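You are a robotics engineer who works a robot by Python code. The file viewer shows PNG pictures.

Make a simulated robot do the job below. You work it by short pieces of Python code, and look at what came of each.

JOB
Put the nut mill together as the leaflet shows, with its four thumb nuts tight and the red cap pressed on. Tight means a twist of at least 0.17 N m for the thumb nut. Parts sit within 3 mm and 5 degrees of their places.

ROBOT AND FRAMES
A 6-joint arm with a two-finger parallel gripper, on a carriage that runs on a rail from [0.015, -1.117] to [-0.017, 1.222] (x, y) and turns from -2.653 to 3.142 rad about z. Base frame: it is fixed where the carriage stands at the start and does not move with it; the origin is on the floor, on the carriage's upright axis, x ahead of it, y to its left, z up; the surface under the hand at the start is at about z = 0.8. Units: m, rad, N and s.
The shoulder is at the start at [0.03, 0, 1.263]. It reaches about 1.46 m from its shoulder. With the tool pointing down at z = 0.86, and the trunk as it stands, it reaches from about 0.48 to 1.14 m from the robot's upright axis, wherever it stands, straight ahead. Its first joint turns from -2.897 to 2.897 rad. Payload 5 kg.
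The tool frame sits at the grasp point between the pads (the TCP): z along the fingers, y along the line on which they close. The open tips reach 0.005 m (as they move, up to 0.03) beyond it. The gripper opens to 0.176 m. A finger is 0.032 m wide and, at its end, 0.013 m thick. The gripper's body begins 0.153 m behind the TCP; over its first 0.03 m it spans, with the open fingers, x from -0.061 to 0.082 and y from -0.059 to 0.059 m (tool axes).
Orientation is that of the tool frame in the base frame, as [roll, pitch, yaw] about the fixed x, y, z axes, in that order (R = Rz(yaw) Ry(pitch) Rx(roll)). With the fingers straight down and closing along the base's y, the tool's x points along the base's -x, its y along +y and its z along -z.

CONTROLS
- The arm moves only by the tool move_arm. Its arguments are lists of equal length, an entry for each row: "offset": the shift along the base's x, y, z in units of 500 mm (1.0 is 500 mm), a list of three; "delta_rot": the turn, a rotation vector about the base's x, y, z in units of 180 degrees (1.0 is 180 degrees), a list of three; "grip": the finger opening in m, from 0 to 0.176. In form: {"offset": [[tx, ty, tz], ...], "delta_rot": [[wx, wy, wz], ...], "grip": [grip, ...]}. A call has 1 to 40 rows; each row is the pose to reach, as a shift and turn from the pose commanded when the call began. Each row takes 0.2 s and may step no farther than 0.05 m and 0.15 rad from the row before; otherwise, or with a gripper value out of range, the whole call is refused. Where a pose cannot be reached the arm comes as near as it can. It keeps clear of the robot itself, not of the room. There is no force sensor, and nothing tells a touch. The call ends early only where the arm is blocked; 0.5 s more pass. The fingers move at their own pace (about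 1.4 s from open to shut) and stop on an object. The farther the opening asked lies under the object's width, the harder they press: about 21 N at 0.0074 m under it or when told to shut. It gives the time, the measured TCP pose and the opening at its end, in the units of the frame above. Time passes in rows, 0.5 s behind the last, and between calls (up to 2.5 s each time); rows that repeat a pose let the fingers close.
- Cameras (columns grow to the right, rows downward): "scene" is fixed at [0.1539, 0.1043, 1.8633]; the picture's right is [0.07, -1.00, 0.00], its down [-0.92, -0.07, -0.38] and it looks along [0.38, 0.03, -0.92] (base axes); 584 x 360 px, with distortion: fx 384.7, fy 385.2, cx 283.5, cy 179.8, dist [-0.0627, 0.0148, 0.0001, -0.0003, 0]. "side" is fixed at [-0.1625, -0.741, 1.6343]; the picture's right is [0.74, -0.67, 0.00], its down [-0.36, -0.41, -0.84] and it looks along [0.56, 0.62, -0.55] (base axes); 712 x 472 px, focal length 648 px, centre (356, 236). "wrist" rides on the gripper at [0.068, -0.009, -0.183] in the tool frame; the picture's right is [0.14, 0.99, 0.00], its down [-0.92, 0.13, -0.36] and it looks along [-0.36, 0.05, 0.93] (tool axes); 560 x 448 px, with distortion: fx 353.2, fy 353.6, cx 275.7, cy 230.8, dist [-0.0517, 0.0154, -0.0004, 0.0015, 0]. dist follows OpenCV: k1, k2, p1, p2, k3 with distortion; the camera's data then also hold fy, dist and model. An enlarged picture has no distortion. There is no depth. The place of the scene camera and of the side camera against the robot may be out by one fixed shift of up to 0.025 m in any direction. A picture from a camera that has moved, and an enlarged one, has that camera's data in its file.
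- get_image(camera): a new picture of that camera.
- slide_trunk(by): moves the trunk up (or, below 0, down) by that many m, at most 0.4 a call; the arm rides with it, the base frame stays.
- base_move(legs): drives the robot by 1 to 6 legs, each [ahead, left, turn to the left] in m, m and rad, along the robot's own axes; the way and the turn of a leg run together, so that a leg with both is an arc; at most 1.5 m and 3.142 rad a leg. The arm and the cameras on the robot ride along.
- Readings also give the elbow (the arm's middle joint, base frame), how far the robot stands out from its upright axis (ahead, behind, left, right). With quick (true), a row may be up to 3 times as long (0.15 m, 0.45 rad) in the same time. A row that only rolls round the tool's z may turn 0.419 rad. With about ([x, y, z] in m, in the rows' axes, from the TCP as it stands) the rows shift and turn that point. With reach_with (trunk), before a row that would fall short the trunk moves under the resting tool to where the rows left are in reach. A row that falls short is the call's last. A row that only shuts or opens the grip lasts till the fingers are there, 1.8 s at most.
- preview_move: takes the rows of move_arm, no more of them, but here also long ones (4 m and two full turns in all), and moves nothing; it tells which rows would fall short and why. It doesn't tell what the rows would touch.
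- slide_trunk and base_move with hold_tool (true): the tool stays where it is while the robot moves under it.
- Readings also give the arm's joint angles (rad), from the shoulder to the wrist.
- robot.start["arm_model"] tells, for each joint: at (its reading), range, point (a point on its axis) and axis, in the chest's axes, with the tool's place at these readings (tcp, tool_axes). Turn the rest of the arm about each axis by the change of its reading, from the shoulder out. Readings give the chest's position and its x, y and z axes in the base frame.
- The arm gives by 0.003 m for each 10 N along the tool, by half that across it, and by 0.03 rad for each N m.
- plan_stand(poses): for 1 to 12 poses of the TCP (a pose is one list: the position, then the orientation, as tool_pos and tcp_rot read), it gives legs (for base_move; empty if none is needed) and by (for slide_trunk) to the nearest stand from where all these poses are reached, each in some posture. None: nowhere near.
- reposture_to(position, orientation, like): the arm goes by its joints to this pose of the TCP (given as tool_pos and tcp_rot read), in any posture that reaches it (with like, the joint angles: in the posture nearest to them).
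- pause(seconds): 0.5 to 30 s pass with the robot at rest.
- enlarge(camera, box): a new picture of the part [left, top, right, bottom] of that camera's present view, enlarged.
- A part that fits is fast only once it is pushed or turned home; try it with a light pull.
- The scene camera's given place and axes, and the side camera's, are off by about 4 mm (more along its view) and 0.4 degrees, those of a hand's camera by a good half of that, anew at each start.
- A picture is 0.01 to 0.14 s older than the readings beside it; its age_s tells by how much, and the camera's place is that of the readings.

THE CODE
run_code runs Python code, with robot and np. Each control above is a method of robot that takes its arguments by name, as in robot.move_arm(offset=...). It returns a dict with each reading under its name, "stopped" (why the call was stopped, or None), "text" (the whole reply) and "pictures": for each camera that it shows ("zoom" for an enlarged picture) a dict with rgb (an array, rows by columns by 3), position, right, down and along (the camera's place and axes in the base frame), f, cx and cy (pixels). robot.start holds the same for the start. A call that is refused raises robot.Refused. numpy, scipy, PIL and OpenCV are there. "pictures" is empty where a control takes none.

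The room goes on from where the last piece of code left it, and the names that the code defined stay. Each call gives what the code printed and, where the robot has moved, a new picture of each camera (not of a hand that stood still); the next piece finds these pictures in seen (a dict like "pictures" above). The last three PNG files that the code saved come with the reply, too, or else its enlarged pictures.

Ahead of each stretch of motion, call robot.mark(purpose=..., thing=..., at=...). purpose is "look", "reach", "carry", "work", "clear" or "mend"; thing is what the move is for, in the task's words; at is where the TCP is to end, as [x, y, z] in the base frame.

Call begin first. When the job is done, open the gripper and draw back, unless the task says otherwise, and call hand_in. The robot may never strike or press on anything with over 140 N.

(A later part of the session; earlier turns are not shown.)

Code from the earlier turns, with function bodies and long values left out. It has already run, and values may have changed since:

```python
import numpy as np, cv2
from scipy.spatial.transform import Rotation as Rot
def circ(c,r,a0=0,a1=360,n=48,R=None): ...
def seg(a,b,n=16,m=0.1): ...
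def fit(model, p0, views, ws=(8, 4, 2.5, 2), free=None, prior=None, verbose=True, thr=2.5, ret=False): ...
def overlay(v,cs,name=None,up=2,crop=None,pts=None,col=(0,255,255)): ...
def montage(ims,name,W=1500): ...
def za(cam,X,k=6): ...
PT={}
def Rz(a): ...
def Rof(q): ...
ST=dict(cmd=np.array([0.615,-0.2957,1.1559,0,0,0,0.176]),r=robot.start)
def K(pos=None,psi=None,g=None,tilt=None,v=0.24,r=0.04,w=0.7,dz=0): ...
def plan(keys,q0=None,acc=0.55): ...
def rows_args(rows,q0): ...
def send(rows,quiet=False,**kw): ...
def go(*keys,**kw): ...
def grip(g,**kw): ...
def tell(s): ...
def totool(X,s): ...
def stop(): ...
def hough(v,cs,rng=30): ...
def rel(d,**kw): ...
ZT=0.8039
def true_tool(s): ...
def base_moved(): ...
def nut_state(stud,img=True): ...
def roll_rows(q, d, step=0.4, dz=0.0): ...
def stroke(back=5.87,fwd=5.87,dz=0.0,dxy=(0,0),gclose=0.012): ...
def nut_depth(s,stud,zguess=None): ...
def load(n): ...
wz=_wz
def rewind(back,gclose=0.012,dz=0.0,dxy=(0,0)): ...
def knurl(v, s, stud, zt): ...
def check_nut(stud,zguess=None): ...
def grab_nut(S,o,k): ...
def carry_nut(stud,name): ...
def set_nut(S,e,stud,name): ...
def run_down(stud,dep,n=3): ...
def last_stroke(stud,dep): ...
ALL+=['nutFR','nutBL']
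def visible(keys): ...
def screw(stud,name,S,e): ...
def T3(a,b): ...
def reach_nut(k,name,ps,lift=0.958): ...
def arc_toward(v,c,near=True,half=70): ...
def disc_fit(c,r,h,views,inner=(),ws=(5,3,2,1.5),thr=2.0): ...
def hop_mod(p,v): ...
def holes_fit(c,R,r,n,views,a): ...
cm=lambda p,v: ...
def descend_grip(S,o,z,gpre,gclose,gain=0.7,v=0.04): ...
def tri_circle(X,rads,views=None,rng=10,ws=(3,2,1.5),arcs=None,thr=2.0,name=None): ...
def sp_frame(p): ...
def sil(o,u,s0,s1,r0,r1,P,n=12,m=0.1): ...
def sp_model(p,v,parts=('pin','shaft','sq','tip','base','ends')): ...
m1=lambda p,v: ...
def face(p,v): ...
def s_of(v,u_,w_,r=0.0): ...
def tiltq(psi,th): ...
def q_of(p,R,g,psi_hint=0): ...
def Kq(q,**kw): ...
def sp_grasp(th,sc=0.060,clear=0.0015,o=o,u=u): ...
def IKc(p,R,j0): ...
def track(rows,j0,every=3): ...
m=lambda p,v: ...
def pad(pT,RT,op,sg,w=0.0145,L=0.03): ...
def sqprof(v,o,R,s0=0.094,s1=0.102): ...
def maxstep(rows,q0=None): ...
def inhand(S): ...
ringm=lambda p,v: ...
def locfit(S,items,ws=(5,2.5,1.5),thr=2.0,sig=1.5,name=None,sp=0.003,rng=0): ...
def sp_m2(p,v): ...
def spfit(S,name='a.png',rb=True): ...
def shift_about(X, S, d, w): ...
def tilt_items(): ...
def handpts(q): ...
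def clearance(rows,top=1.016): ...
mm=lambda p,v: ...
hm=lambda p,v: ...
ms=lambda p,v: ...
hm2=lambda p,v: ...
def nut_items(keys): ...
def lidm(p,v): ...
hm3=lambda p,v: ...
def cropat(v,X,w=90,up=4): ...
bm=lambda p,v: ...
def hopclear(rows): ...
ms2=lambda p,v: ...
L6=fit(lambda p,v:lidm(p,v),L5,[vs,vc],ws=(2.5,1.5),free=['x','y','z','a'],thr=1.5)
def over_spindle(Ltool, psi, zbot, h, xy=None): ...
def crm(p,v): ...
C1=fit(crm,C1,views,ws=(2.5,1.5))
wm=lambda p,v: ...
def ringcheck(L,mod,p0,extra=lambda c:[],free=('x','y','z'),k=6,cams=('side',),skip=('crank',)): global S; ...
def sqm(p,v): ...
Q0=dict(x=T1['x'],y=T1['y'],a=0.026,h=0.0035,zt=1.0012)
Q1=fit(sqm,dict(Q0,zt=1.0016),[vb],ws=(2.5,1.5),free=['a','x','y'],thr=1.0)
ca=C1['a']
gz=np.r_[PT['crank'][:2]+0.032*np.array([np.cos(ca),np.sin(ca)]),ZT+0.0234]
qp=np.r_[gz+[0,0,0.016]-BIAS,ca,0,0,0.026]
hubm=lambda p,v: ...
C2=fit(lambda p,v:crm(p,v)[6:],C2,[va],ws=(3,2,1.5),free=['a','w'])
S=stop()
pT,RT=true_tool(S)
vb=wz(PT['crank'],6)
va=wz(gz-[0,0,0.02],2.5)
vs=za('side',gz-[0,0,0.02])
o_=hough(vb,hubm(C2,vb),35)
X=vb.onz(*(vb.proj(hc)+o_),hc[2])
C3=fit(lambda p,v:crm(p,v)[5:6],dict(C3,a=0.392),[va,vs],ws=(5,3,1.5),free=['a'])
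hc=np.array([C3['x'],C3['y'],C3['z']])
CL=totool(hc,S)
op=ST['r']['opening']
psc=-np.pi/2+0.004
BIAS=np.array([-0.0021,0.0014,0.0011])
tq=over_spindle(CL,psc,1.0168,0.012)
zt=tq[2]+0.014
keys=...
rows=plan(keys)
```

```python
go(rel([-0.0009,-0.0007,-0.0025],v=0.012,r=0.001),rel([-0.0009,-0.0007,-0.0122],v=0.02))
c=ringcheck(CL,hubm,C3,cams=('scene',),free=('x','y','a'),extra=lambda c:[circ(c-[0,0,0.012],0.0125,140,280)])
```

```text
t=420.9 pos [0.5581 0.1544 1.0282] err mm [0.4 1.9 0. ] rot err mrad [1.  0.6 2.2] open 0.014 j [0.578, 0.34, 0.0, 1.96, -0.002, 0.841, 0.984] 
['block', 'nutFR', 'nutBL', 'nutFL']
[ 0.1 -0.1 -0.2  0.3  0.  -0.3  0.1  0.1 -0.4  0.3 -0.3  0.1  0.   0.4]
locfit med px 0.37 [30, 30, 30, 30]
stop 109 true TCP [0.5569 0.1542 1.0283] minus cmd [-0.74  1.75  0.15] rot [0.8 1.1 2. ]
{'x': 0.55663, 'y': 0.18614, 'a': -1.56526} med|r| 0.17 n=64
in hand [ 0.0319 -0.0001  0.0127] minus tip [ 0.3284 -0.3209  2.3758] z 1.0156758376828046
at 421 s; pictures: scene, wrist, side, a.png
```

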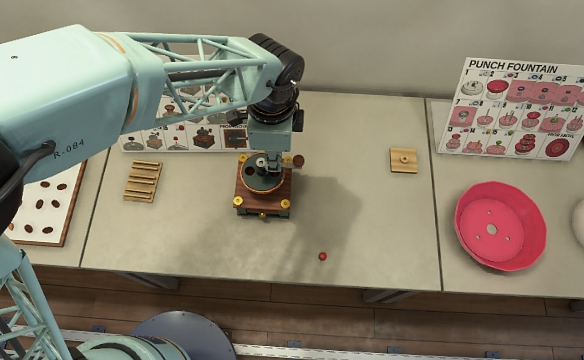

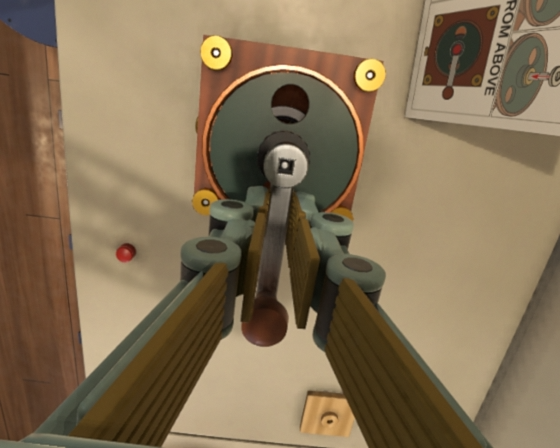

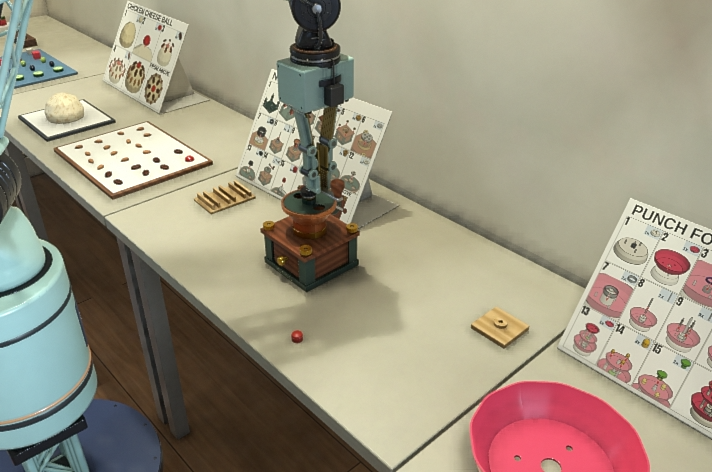

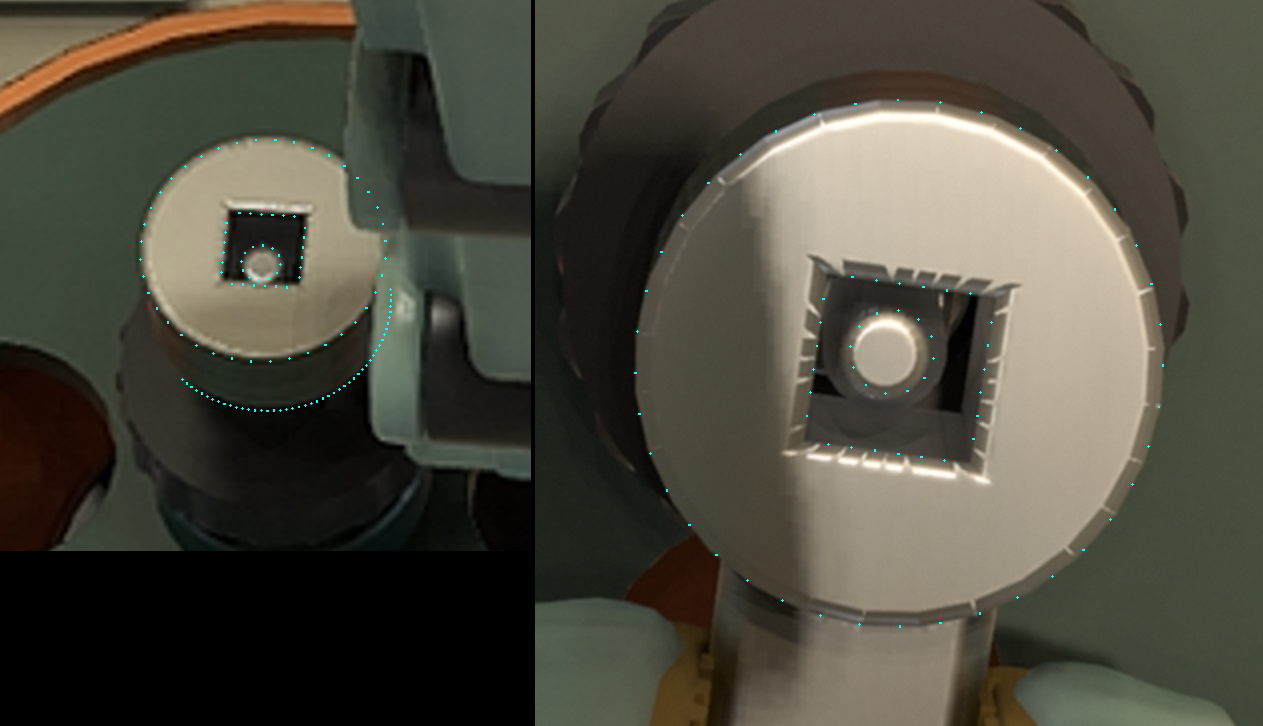

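```python
go(rel([-0.0003,0.0002,-0.0012],v=0.006,r=0.0005),rel([-0.0003,0.0002,-0.0130],v=0.015))
c=ringcheck(CL,hubm,C3,cams=('scene','side'),free=('x','y','a'),extra=lambda c:[circ(c-[0,0,0.012],0.0125,140,280)])
```

```text
t=422.6 pos [0.5579 0.1541 1.016 ] err mm [0.5 1.4 0.8] rot err mrad [-1.  -1.6  2.2] open 0.014 j [0.578, 0.351, 0.0, 1.977, -0.002, 0.813, 0.984] 
['block', 'nutFR', 'nutBL', 'nutFL']
[ 0.  -0.1 -0.1  0.1  0.1 -0.1 -0.1  0.  -0.5 -0.3 -0.3 -0.3  0.2  0.2]
locfit med px 0.39 [30, 30, 30, 30]
stop 110 true TCP [0.5561 0.1552 1.016 ] minus cmd [-1.23  2.49  0.79] rot [-0.8 -0.2  2. ]
{'x': 0.55583, 'y': 0.18707, 'a': -1.57695} med|r| 0.23 n=63
in hand [ 0.0319 -0.0001  0.0127] minus tip [ -0.4655   0.6061 -10.0327] z 1.0032672880452045
at 423 s; pictures: scene, wrist, side, a.png
```

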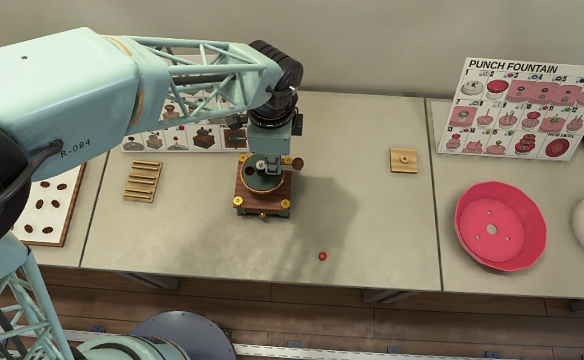

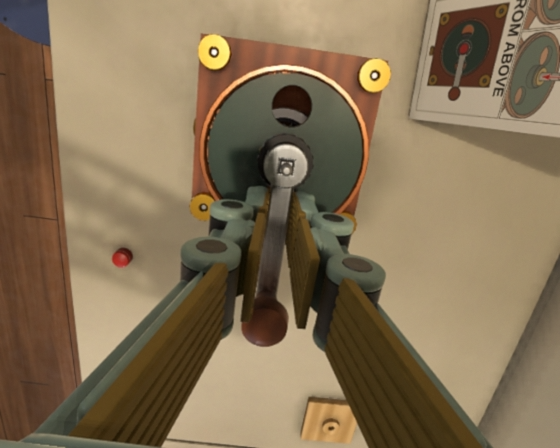

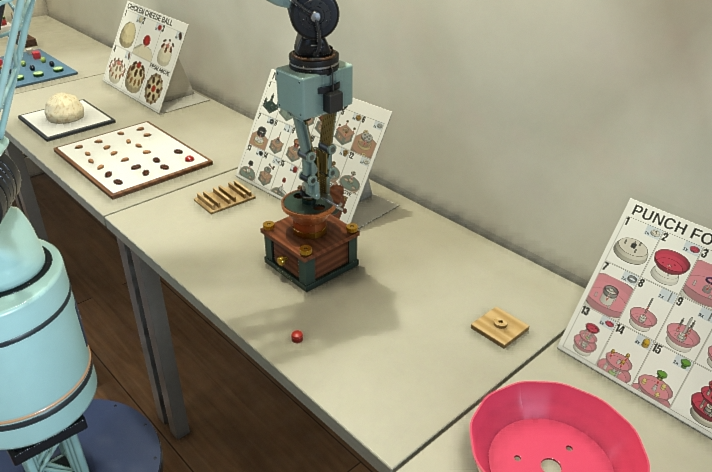

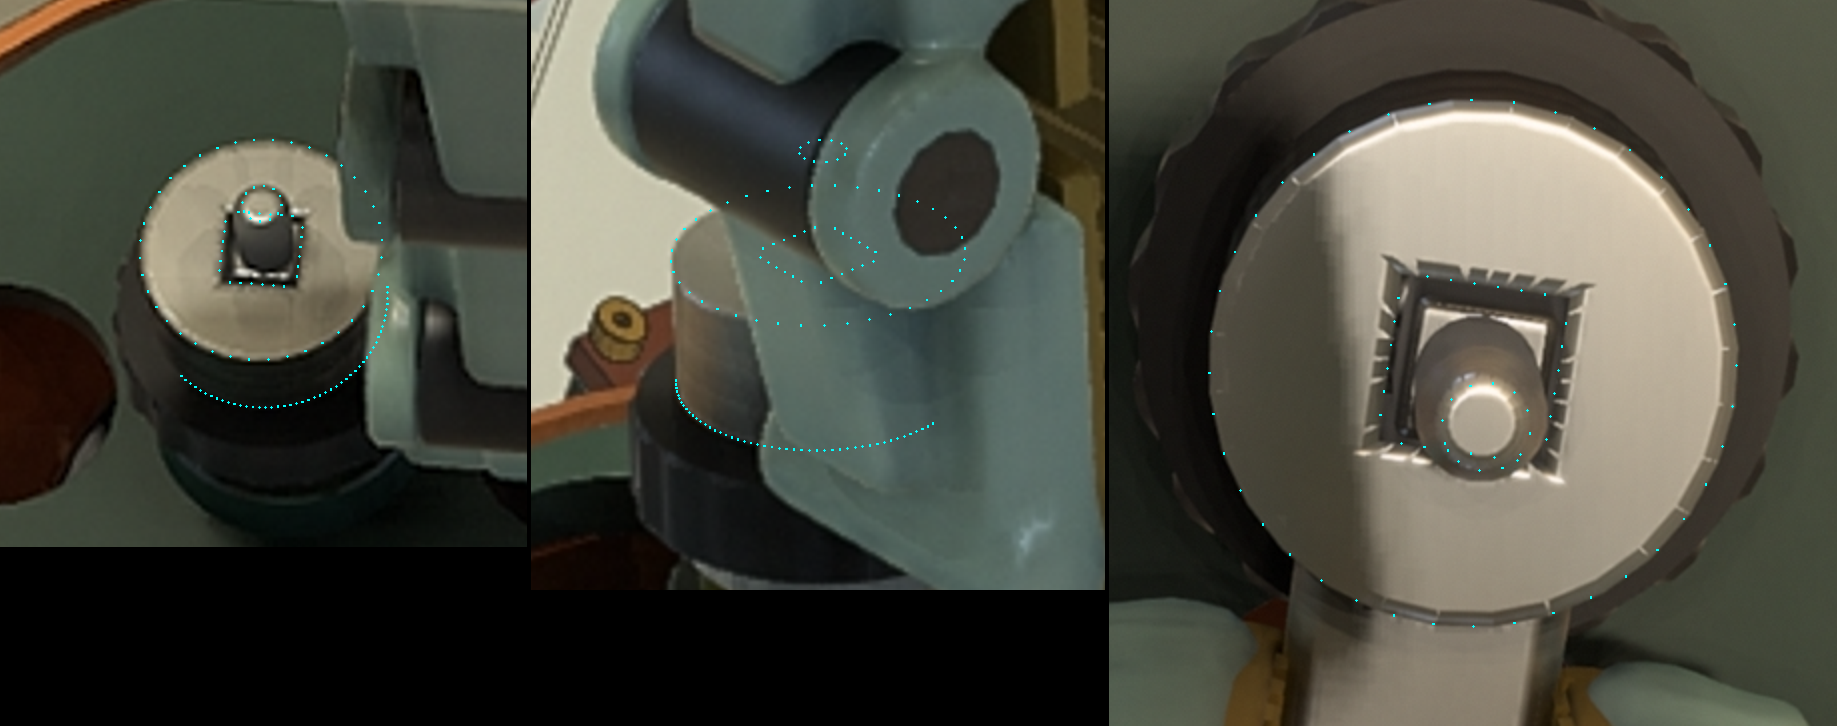

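```python
go(rel([0.0002,-0.0002,-0.0016],v=0.008))
S=stop(); locfit(S,nut_items(['nutFR','nutBL','nutFL','block']),rng=25,sp=0.0012)
robot.mark(purpose='clear',thing='crank',at=[float(x) for x in ST['cmd'][:3]])
grip(0.028)
c=ringcheck(CL,hubm,C3,cams=('scene','side'),free=('x','y','a'),extra=lambda c:[circ(c-[0,0,0.012],0.0125,140,280)])
cp=PT['cap']; vcap=[za('scene',cp),za('side',cp),wz(cp,6)]
montage([cropat(vcap[0],cp,45,6),cropat(vcap[1],cp,65,5),cropat(vcap[2],cp,110,3)],'b.png',W=2000)
```

```text
t=423.2 pos [0.5576 0.1547 1.0152] err mm [0.  2.2 1.6] rot err mrad [ 1.  -1.6  2.2] open 0.014 j [0.578, 0.353, 0.0, 1.977, 0.0, 0.813, 0.984] 
[-0.2  0.  -0.  -0.2  0.1  0.2  0.1 -0.1 -0.2 -0.1 -0.  -0.1 -0.   0.3]
locfit med px 0.42 [30, 30, 30, 30]
stop 111 true TCP [0.5562 0.1549 1.0146] minus cmd [-1.35  2.48  1.05] rot [ 0.5 -0.3  2.1]
t=423.8 pos [0.5575 0.1547 1.0151] err mm [-0.1  2.2  1.5] rot err mrad [ 1.  -1.6  2.2] open 0.0282 j [0.578, 0.353, 0.0, 1.977, 0.0, 0.813, 0.983] 
['block', 'nutBL', 'nutFL']
[-0.1 -0.  -0.  -0.3  0.1  0.2 -0.2 -0.2  0.2 -0.1  0.1  0.1]
locfit med px 0.35 [30, 30, 29]
stop 112 true TCP [0.5562 0.1549 1.0145] minus cmd [-1.37  2.46  0.93] rot [ 0.9 -0.6  1.8]
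{'x': 0.55604, 'y': 0.18646, 'a': -1.527} med|r| 0.57 n=26
in hand [0.0315 0.     0.0127] minus tip [ -0.2575   0.0032 -11.4368] z 1.0018631959541404
at 424 s; pictures: scene, wrist, side, a.png, b.png
```

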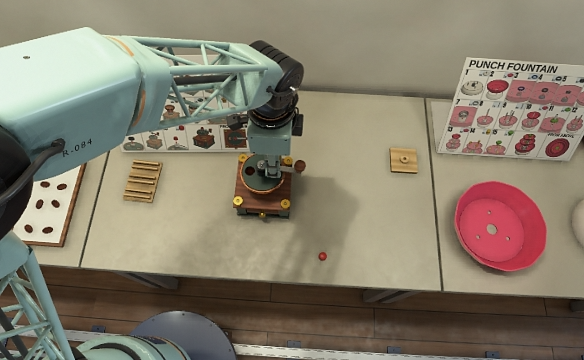

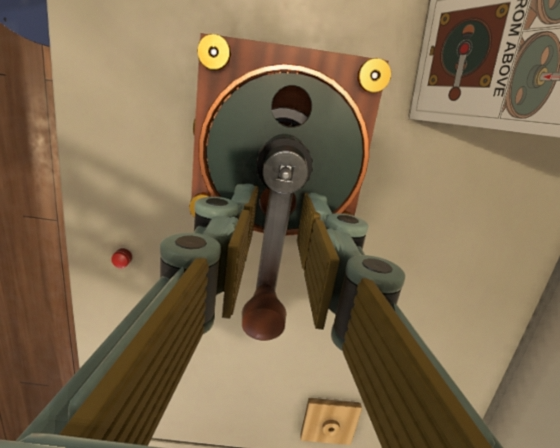

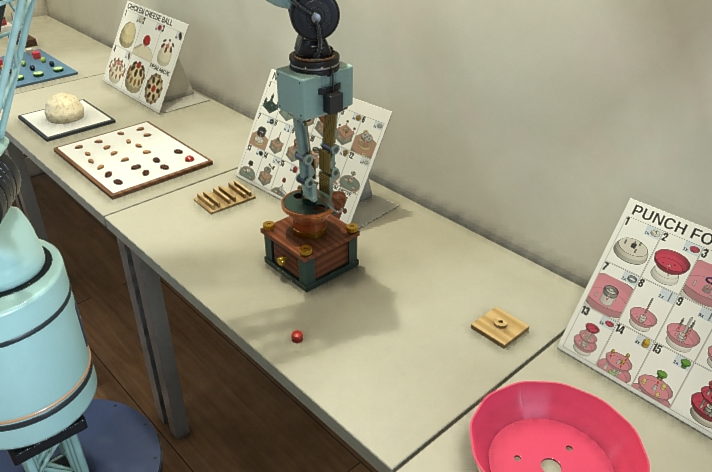

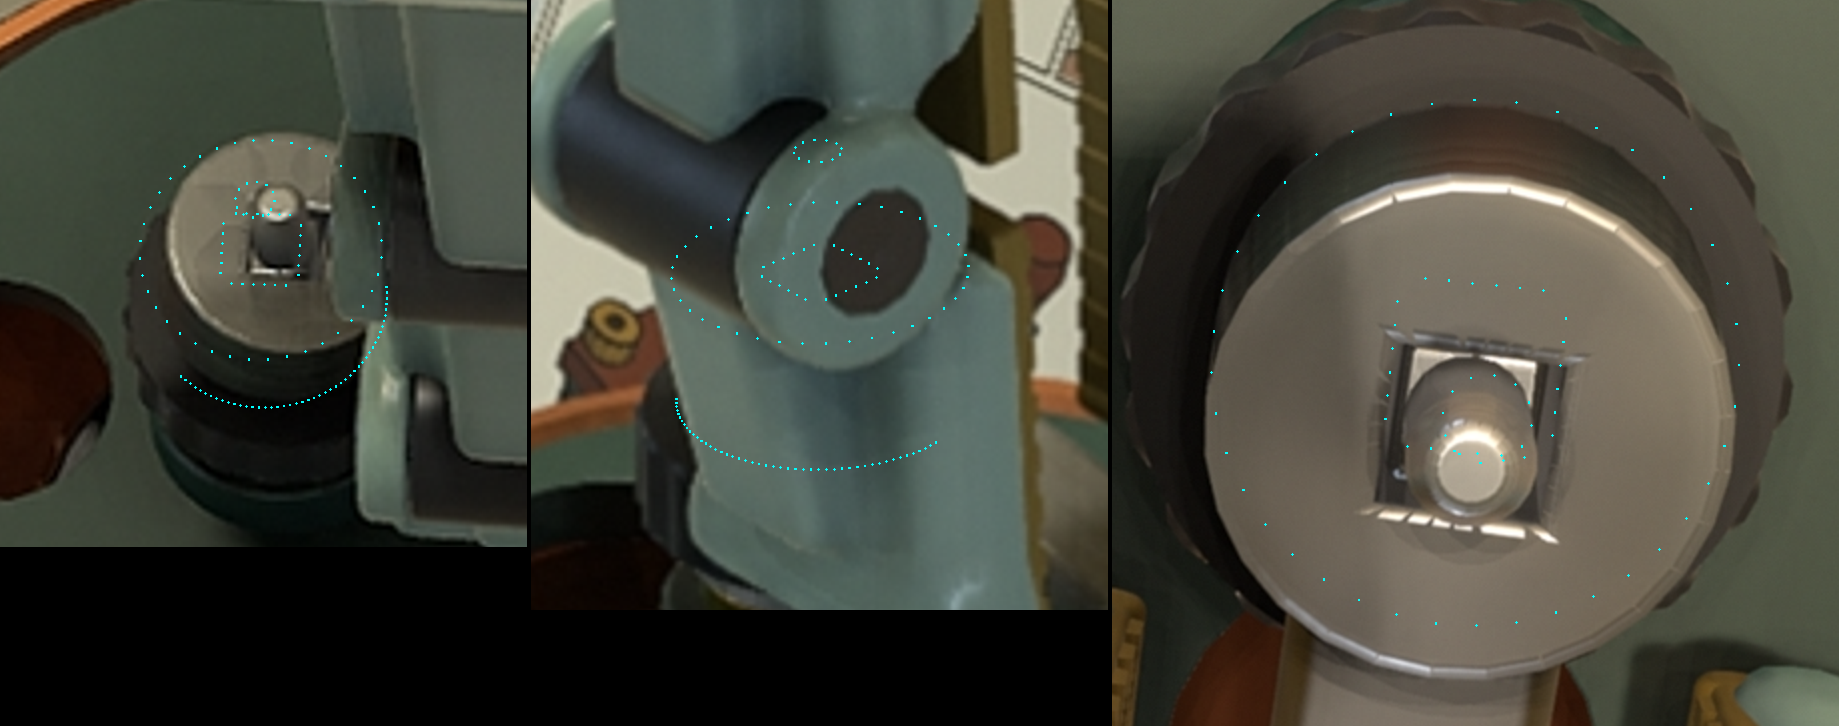

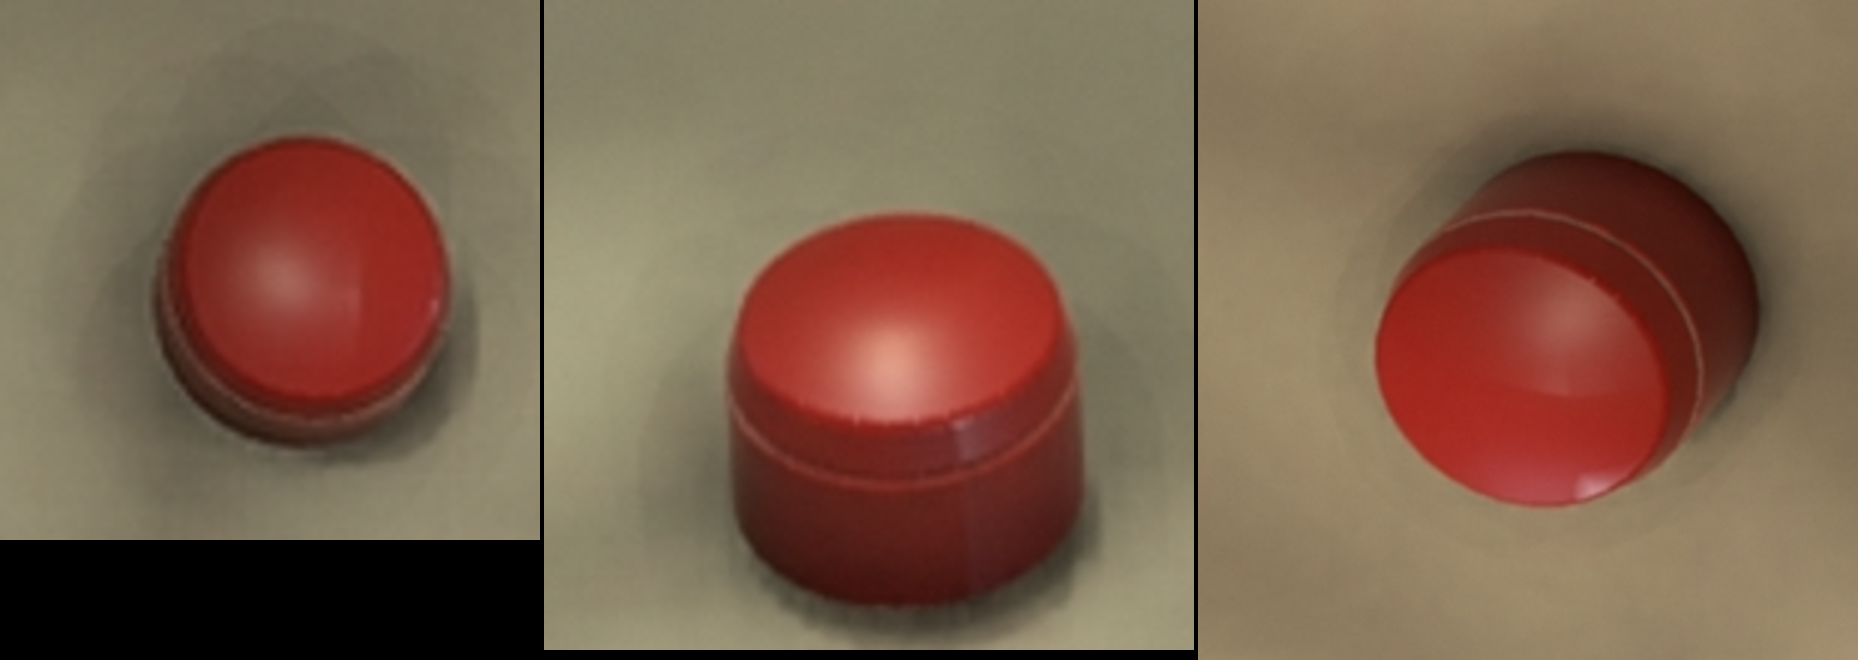

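```python
c0=np.array([0.556,0.17,0.99]); vs=za('side',c0); vc=za('scene',c0); vw=wz(np.array([0.556,0.15,0.99]),1.6)
def crT(p):
    return np.array([p['x'],p['y'],p['z']]),Rz(p['a'])@Rot.from_euler('xy',[p['ro'],p['pi']]).as_matrix()
def crm6(p,v):
    c,R=crT(p); out=[circ(c,0.01247,n=40,R=R),circ(c+R@[0.09,0,0.02583],0.01343,n=40,R=R)]
    if v.cam=='wrist': out+=[seg(c+R@[0.016,s*0.007,-0.0078],c+R@[0.06,s*0.007,-0.0078],16) for s in (1,-1)]
    return out
K0=dict(x=0.556,y=0.1835,z=1.003,a=-1.566,ro=0,pi=0.15)
montage([overlay(vs,crm6(K0,vs),up=2),overlay(vc,crm6(K0,vc),up=2)],'a.png',W=1500)
overlay(vw,crm6(K0,vw)+[circ(PT['hop'],0.0564,n=90)]+lidm(L6,vw)[2:],'b.png',up=3)
```

```text
at 424 s; pictures: a.png, b.png
```

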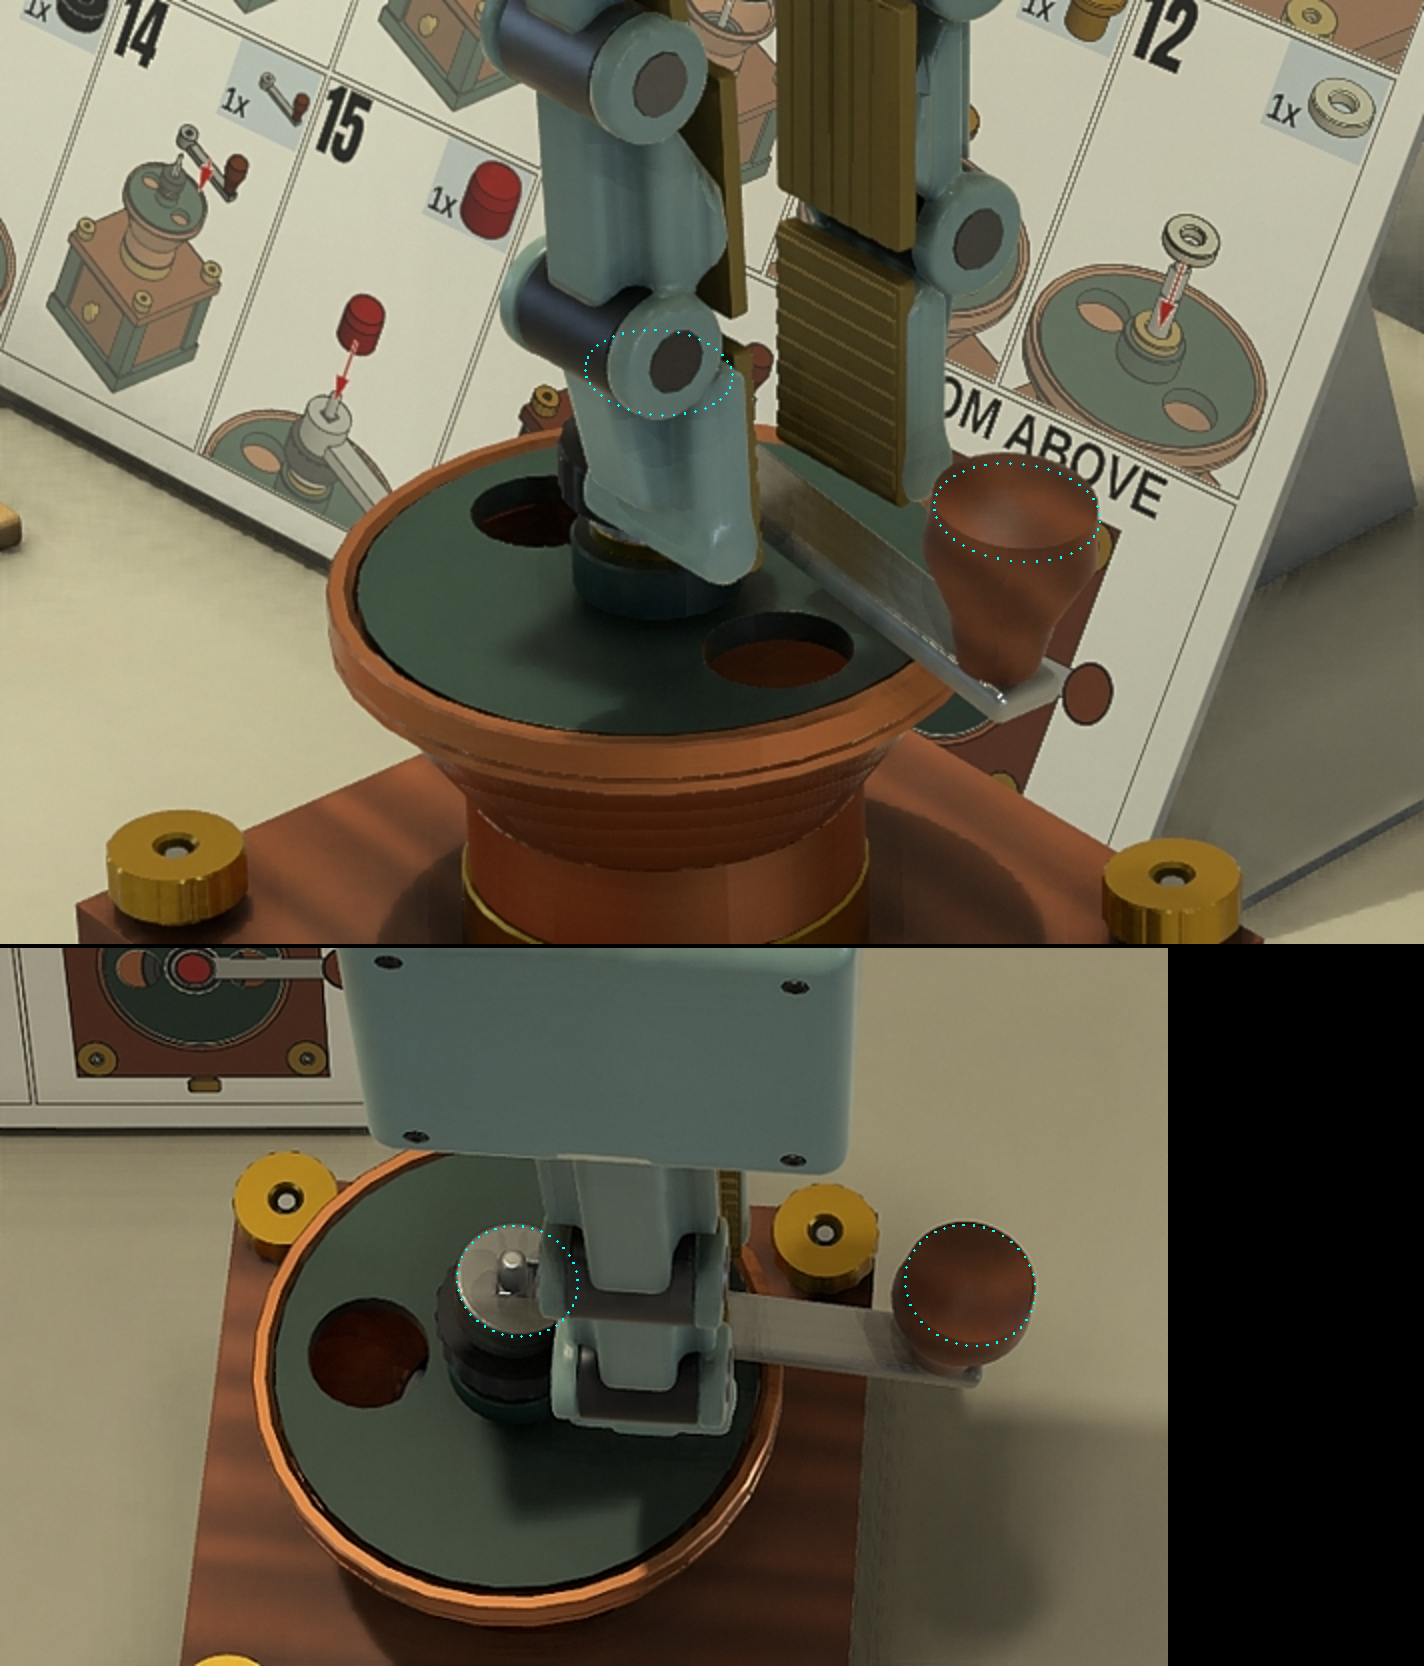

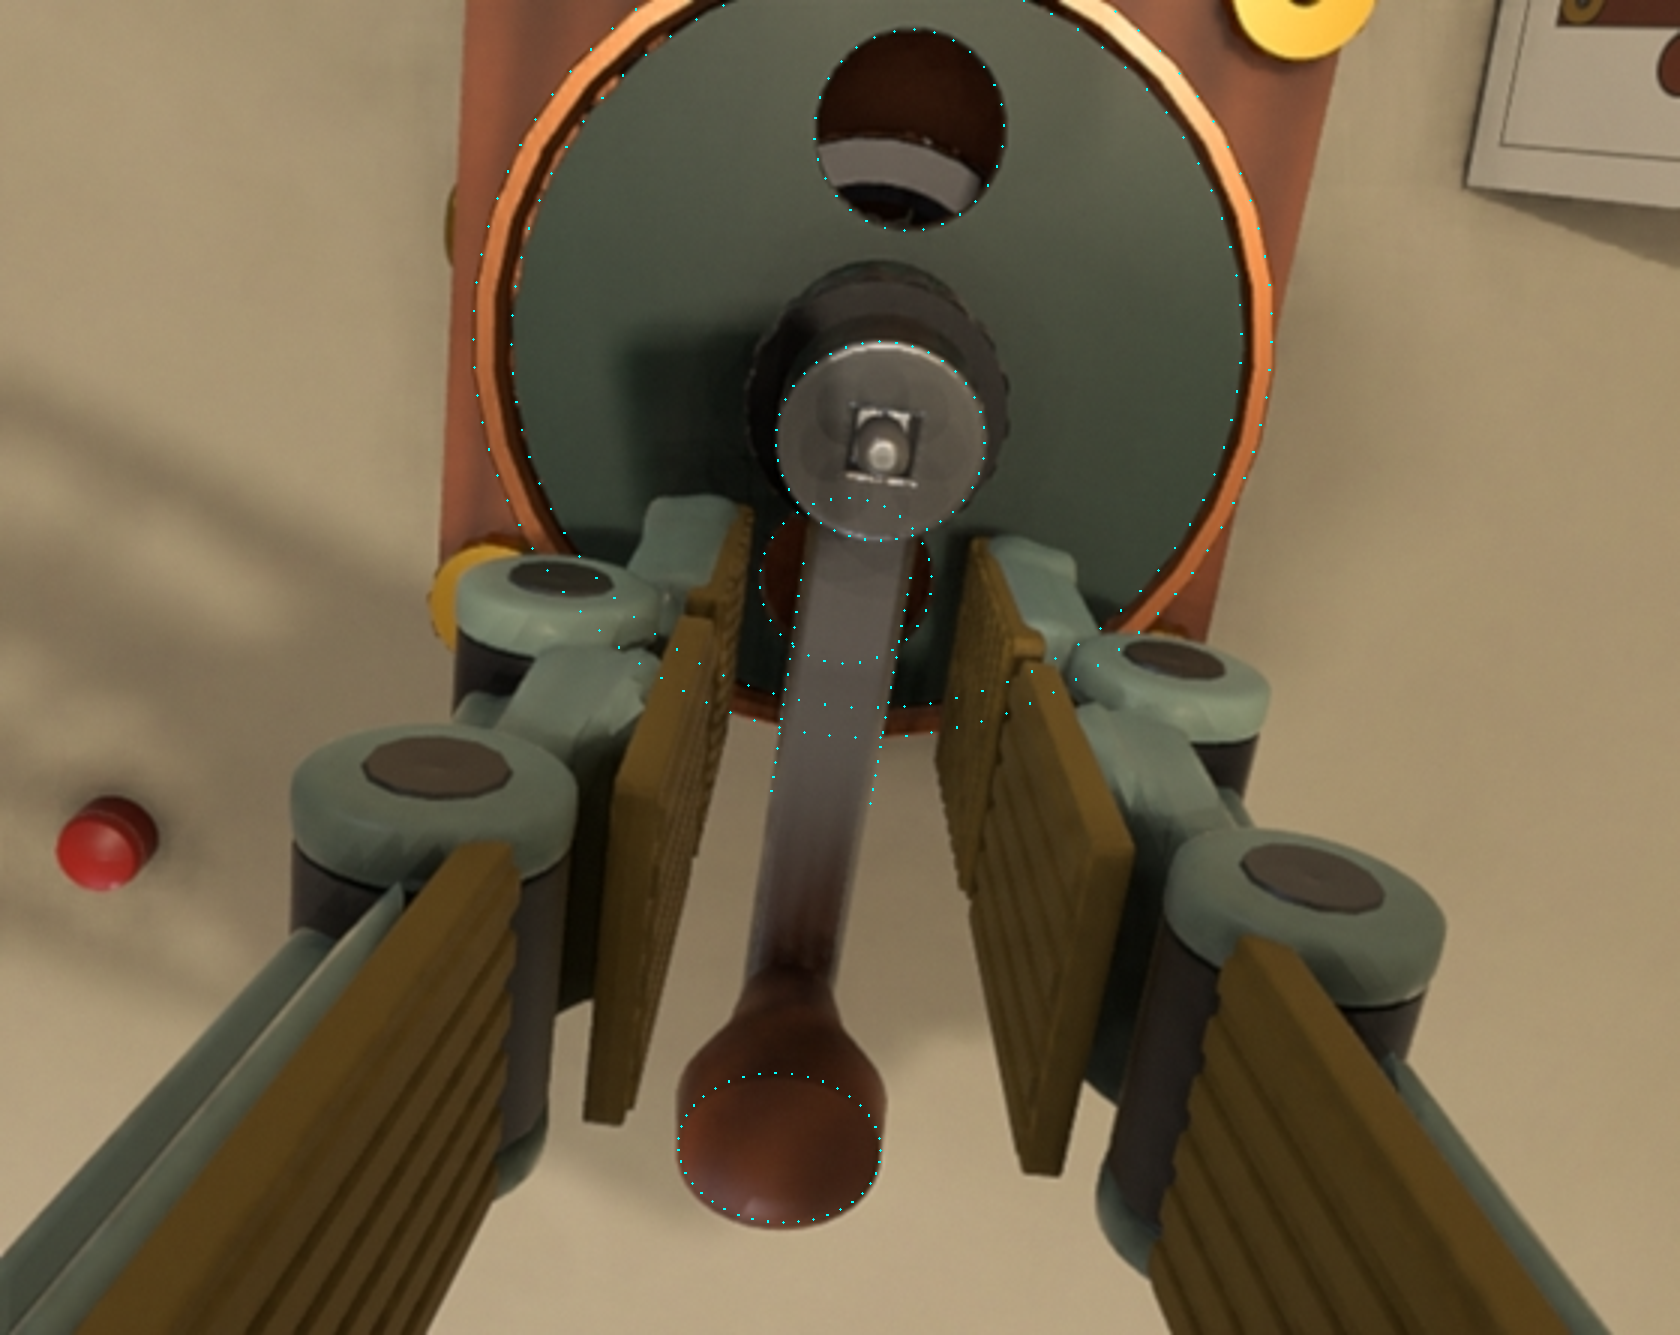

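```python
vh=wz(np.array([0.556,0.184,1.003]),6); vk=wz(np.array([0.556,0.09,1.018]),6)
K1=fit(crm6,dict(K0,pi=0.125),[vs,vc,vw,vh,vk],ws=(4,2.5,1.5),thr=1.5); print(np.degrees([K1['a'],K1['ro'],K1['pi']]))
T2_=fit(lambda p,v:[circ([p['x'],p['y'],p['z']],0.0016,n=24)],dict(x=0.5563,y=0.1845,z=1.0135),[vh,vc],ws=(4,2,1.5),free=['x','y'])
capm=lambda p,v:[circ([p['x'],p['y'],p['z']],p['r'],n=40)]+[circ([p['x'],p['y'],zz],p['rb'],*(np.degrees(np.arctan2(v.pose()[0][1]-p['y'],v.pose()[0][0]-p['x']))+np.array([-70,70])),n=24) for zz in (p['zb'],p['zg'])]
CP=fit(capm,dict(x=0.3828,y=0.0135,z=0.8185,r=0.0103,rb=0.011,zb=ZT,zg=0.8145),vcap,ws=(5,3,1.5),thr=1.5)
montage([overlay(vh,crm6(K1,vh)[:1]+[circ([T2_['x'],T2_['y'],T2_['z']],0.0016,n=24)],up=2,crop=40),overlay(vs,crm6(K1,vs)[1:2],up=3,crop=60)]+[overlay(v,capm(CP,v),up=4,crop=30) for v in vcap],'a.png',W=2000)
```

```text
{'x': 0.55611, 'y': 0.18372, 'z': 1.00378, 'a': -1.57294, 'ro': -0.01554, 'pi': 0.13602} med|r| 0.26 n=336
[-90.123   -0.8905   7.7935]
{'x': 0.55595, 'y': 0.18433} med|r| 0.35 n=48
{'x': 0.38313, 'y': 0.01163, 'z': 0.81812, 'r': 0.00974, 'rb': 0.01089, 'zb': 0.80389, 'zg': 0.81369} med|r| 0.25 n=264
at 424 s; pictures: a.png
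```

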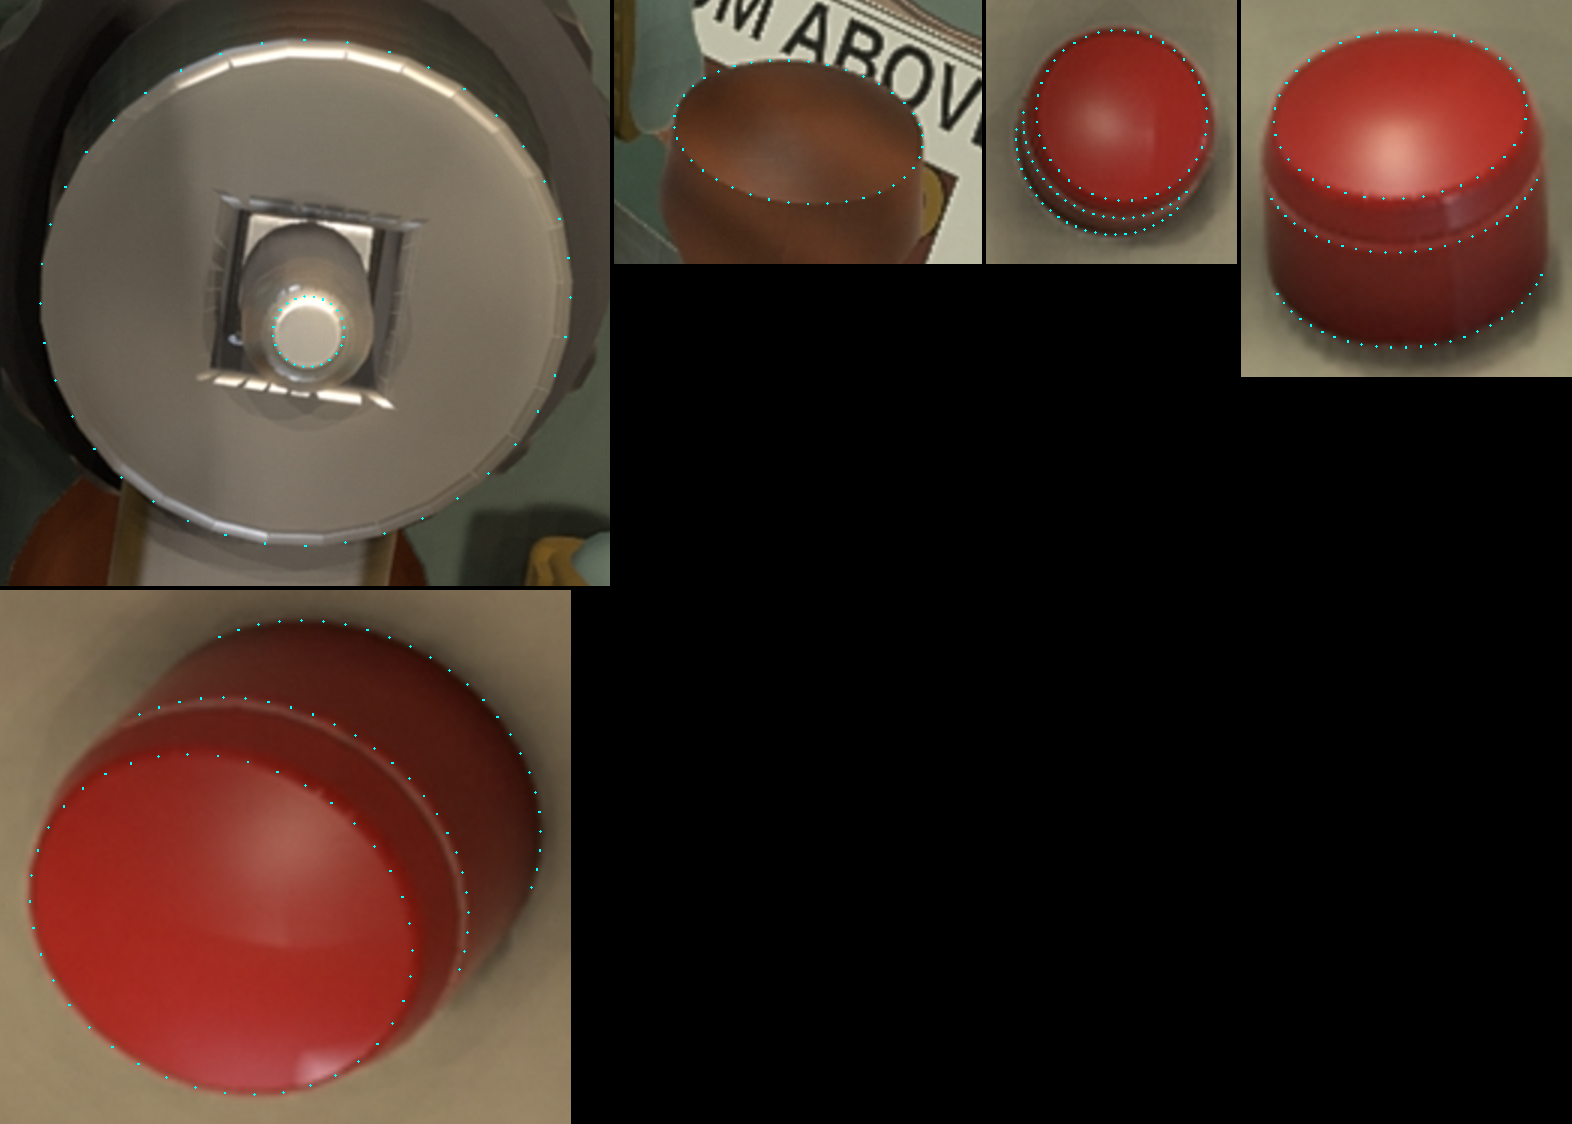

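```python
PT['tip']=np.array([0.55595,0.18433,1.0135]); PT['cap']=np.array([CP['x'],CP['y'],CP['z']])
gz=np.r_[PT['cap'][:2],ZT+0.0270]; psk=-2.34
qp=np.r_[gz+[0,0,0.020]-BIAS,psk,0,0,0.038]
keys=[K(dz=0.05,v=0.2,r=0.02),K(np.array([0.49,0.10,1.062]),-1.85,r=0.05),Kq(qp,dz=0.08,r=0.07),Kq(qp,v=0.15)]
rows=plan(keys); print(len(rows),maxstep(rows),hopclear(rows[2:]))
kn=crT(K1)[0]+crT(K1)[1]@[0.09,0,0.026]
print([round(1000*np.hypot(np.clip(np.hypot(*(handpts(q)[:,:2]-kn[:2]).T)-0.016,0,9),np.clip(handpts(q)[:,2]-1.021,0,9)).min()) for q in rows])
r=robot.preview_move(**rows_args(rows,ST['cmd'])); print(r['text'])
assert 'every row is in reach' in r['text'] and maxstep(rows)[1]<0.149
robot.mark(purpose='reach',thing='red cap',at=[float(x) for x in gz])
send(rows); S=stop(); tell(S)
vb=wz(PT['cap'],6); o_=hough(vb,capm(CP,vb)[:1],35); X=vb.onz(*(vb.proj(PT['cap'])+o_),CP['z'])
CP2=fit(capm,dict(CP,x=X[0],y=X[1]),[vb],ws=(4,2.5,1.5),thr=1.2,free=['x','y'])
oL=totool(np.array([CP2['x'],CP2['y'],CP2['z']]),S); print(oL)
c0=np.array([0.556,0.17,0.99]); vs=za('side',c0); vc=za('scene',c0)
K2=fit(crm6,K1,[vs,vc],ws=(4,2.5,1.5),thr=1.5); print(np.degrees([K2['a'],K2['ro'],K2['pi']]))
montage([overlay(vb,capm(CP2,vb),up=1,crop=60),overlay(vs,crm6(K2,vs)+[circ(PT['tip'],0.0016,n=12)],up=3,crop=120),overlay(vc,crm6(K2,vc)+[circ(PT['tip'],0.0016,n=12)],up=3,crop=80)],'a.png',W=2000)
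```

```text
11 (np.float64(0.045601521367560446), 0.13300955469715528) 73
[31, 32, 19, 21, 31, 58, 95, 103, 85, 77, 76]
every row is in reach
t=426.5 pos [0.3842 0.0129 0.8516] err mm [-1.   2.7  1.8] rot err mrad [1.8 0.4 0.4] open 0.0371 j [0.935, 0.52, 0.0, 2.161, 0.003, 0.464, 1.396] 
stop 113 true TCP [0.3835 0.0127 0.8517] minus cmd [-1.75  2.47  1.91] rot [2.5 0.1 0.7]
{'x': 0.38272, 'y': 0.01047} med|r| 0.50 n=78
[-0.0022  0.0011  0.0336]
{'x': 0.55608, 'y': 0.18356, 'z': 1.00396, 'a': -1.57305, 'ro': -0.01387, 'pi': 0.13599} med|r| 0.14 n=97
[-90.129   -0.7945   7.7918]
at 426 s; pictures: scene, wrist, side, a.png
```

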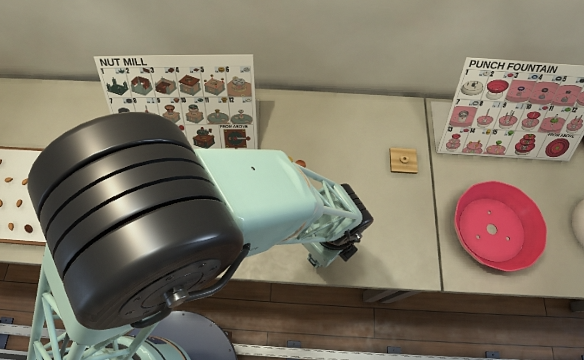

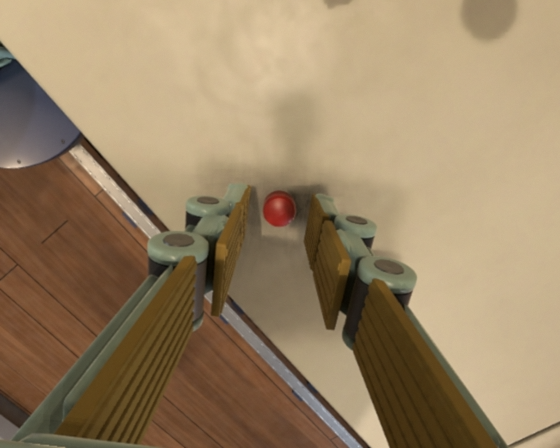

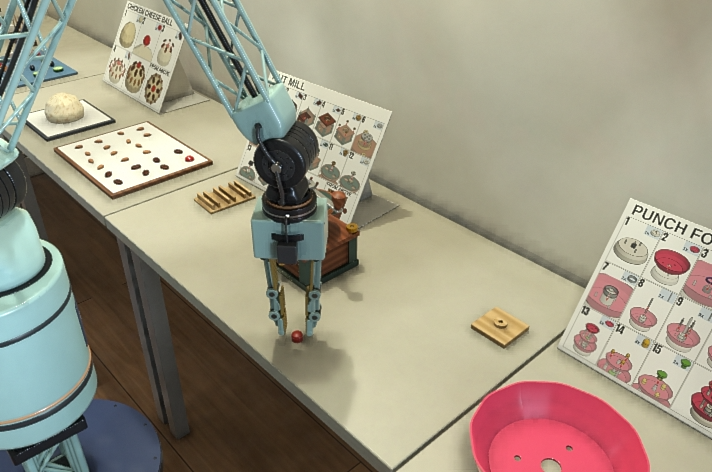

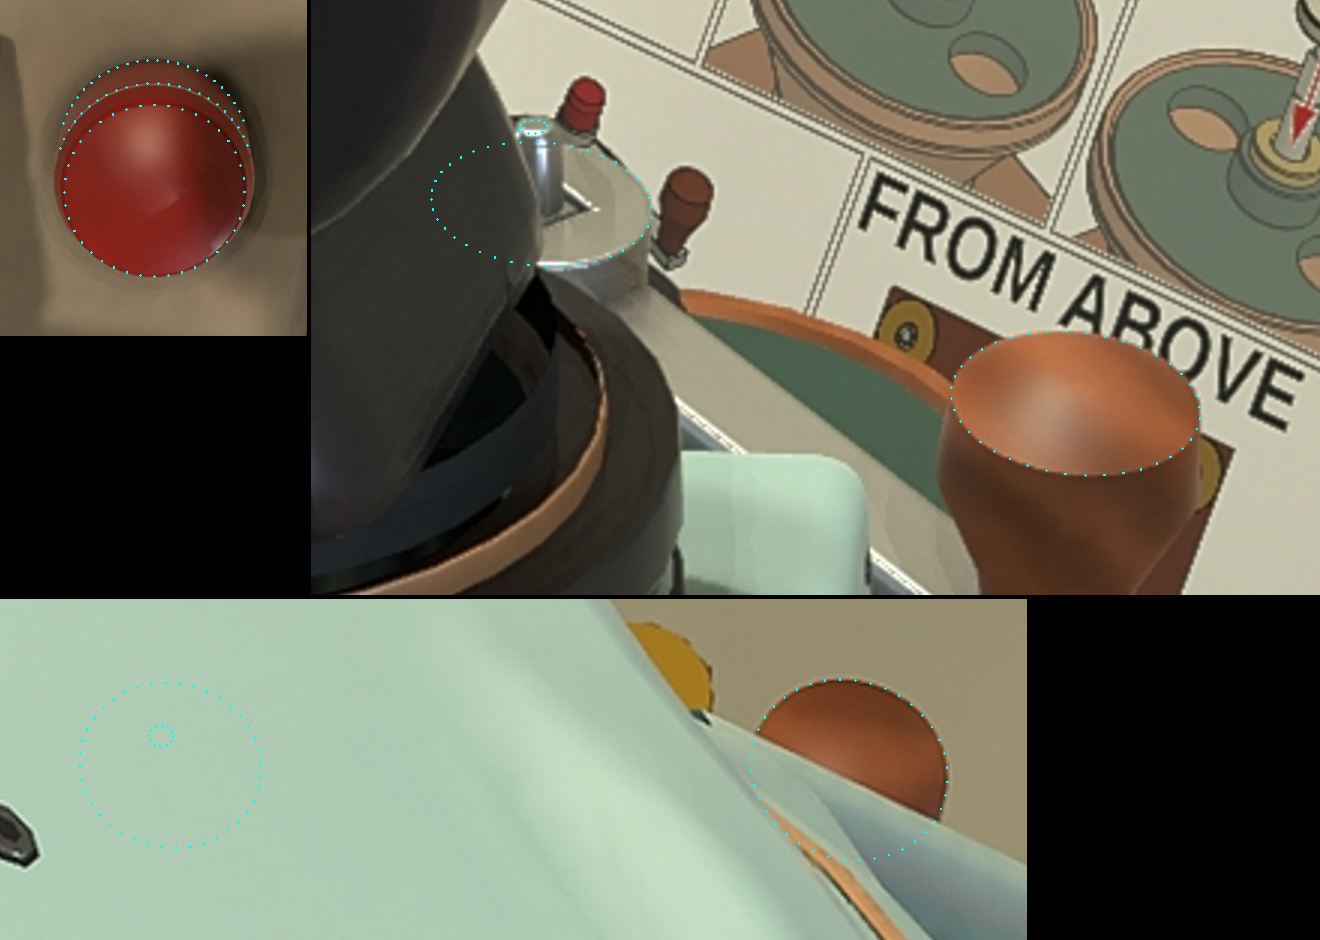

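```python
descend_grip(S,oL,ZT+0.0268,0.031,0.010)
S=stop(); tell(S); pT,RT=true_tool(S); op=ST['r']['opening']
vb=wz(PT['cap'],6); vs=za('side',PT['cap'])
X=pT+RT@[0,0,pT[2]-CP['z']]; p=dict(CP,x=X[0],y=X[1]); o_=hough(vb,capm(p,vb),25); X=vb.onz(*(vb.proj(X)+o_),CP['z'])
CP3=fit(capm,dict(CP,x=X[0],y=X[1]),[vb],ws=(4,2.5,1.5),thr=1.2,free=['x','y'])
KL=totool(np.array([CP3['x'],CP3['y'],CP3['z']]),S); print(KL)
montage([overlay(vb,capm(CP3,vb),up=2,crop=60),overlay(vs,pad(pT,RT,op,1,w=0.0155,L=0.01)+pad(pT,RT,op,-1,w=0.0155,L=0.01)+capm(CP3,vs),up=4,crop=100)],'a.png')
```

```text
t=427.5 pos [0.3836 0.01   0.8306] err mm [-1.1  1.4  1.8] rot err mrad [3.2 1.9 2.4] open 0.0313 j [0.939, 0.552, 0.0, 2.166, 0.003, 0.428, 1.393] 
t=428.0 pos [0.3836 0.0098 0.8304] err mm [-1.1  1.2  1.6] rot err mrad [3.2 1.9 2.4] open 0.0214 j [0.939, 0.552, 0.0, 2.166, 0.003, 0.426, 1.393] 
stop 114 true TCP [0.3827 0.0105 0.8308] minus cmd [-1.99  1.9   1.96] rot [3.7 1.4 2.2]
{'x': 0.3828, 'y': 0.01057} med|r| 0.57 n=77
[0.0001 0.0001 0.0126]
at 428 s; pictures: scene, wrist, side, a.png
```

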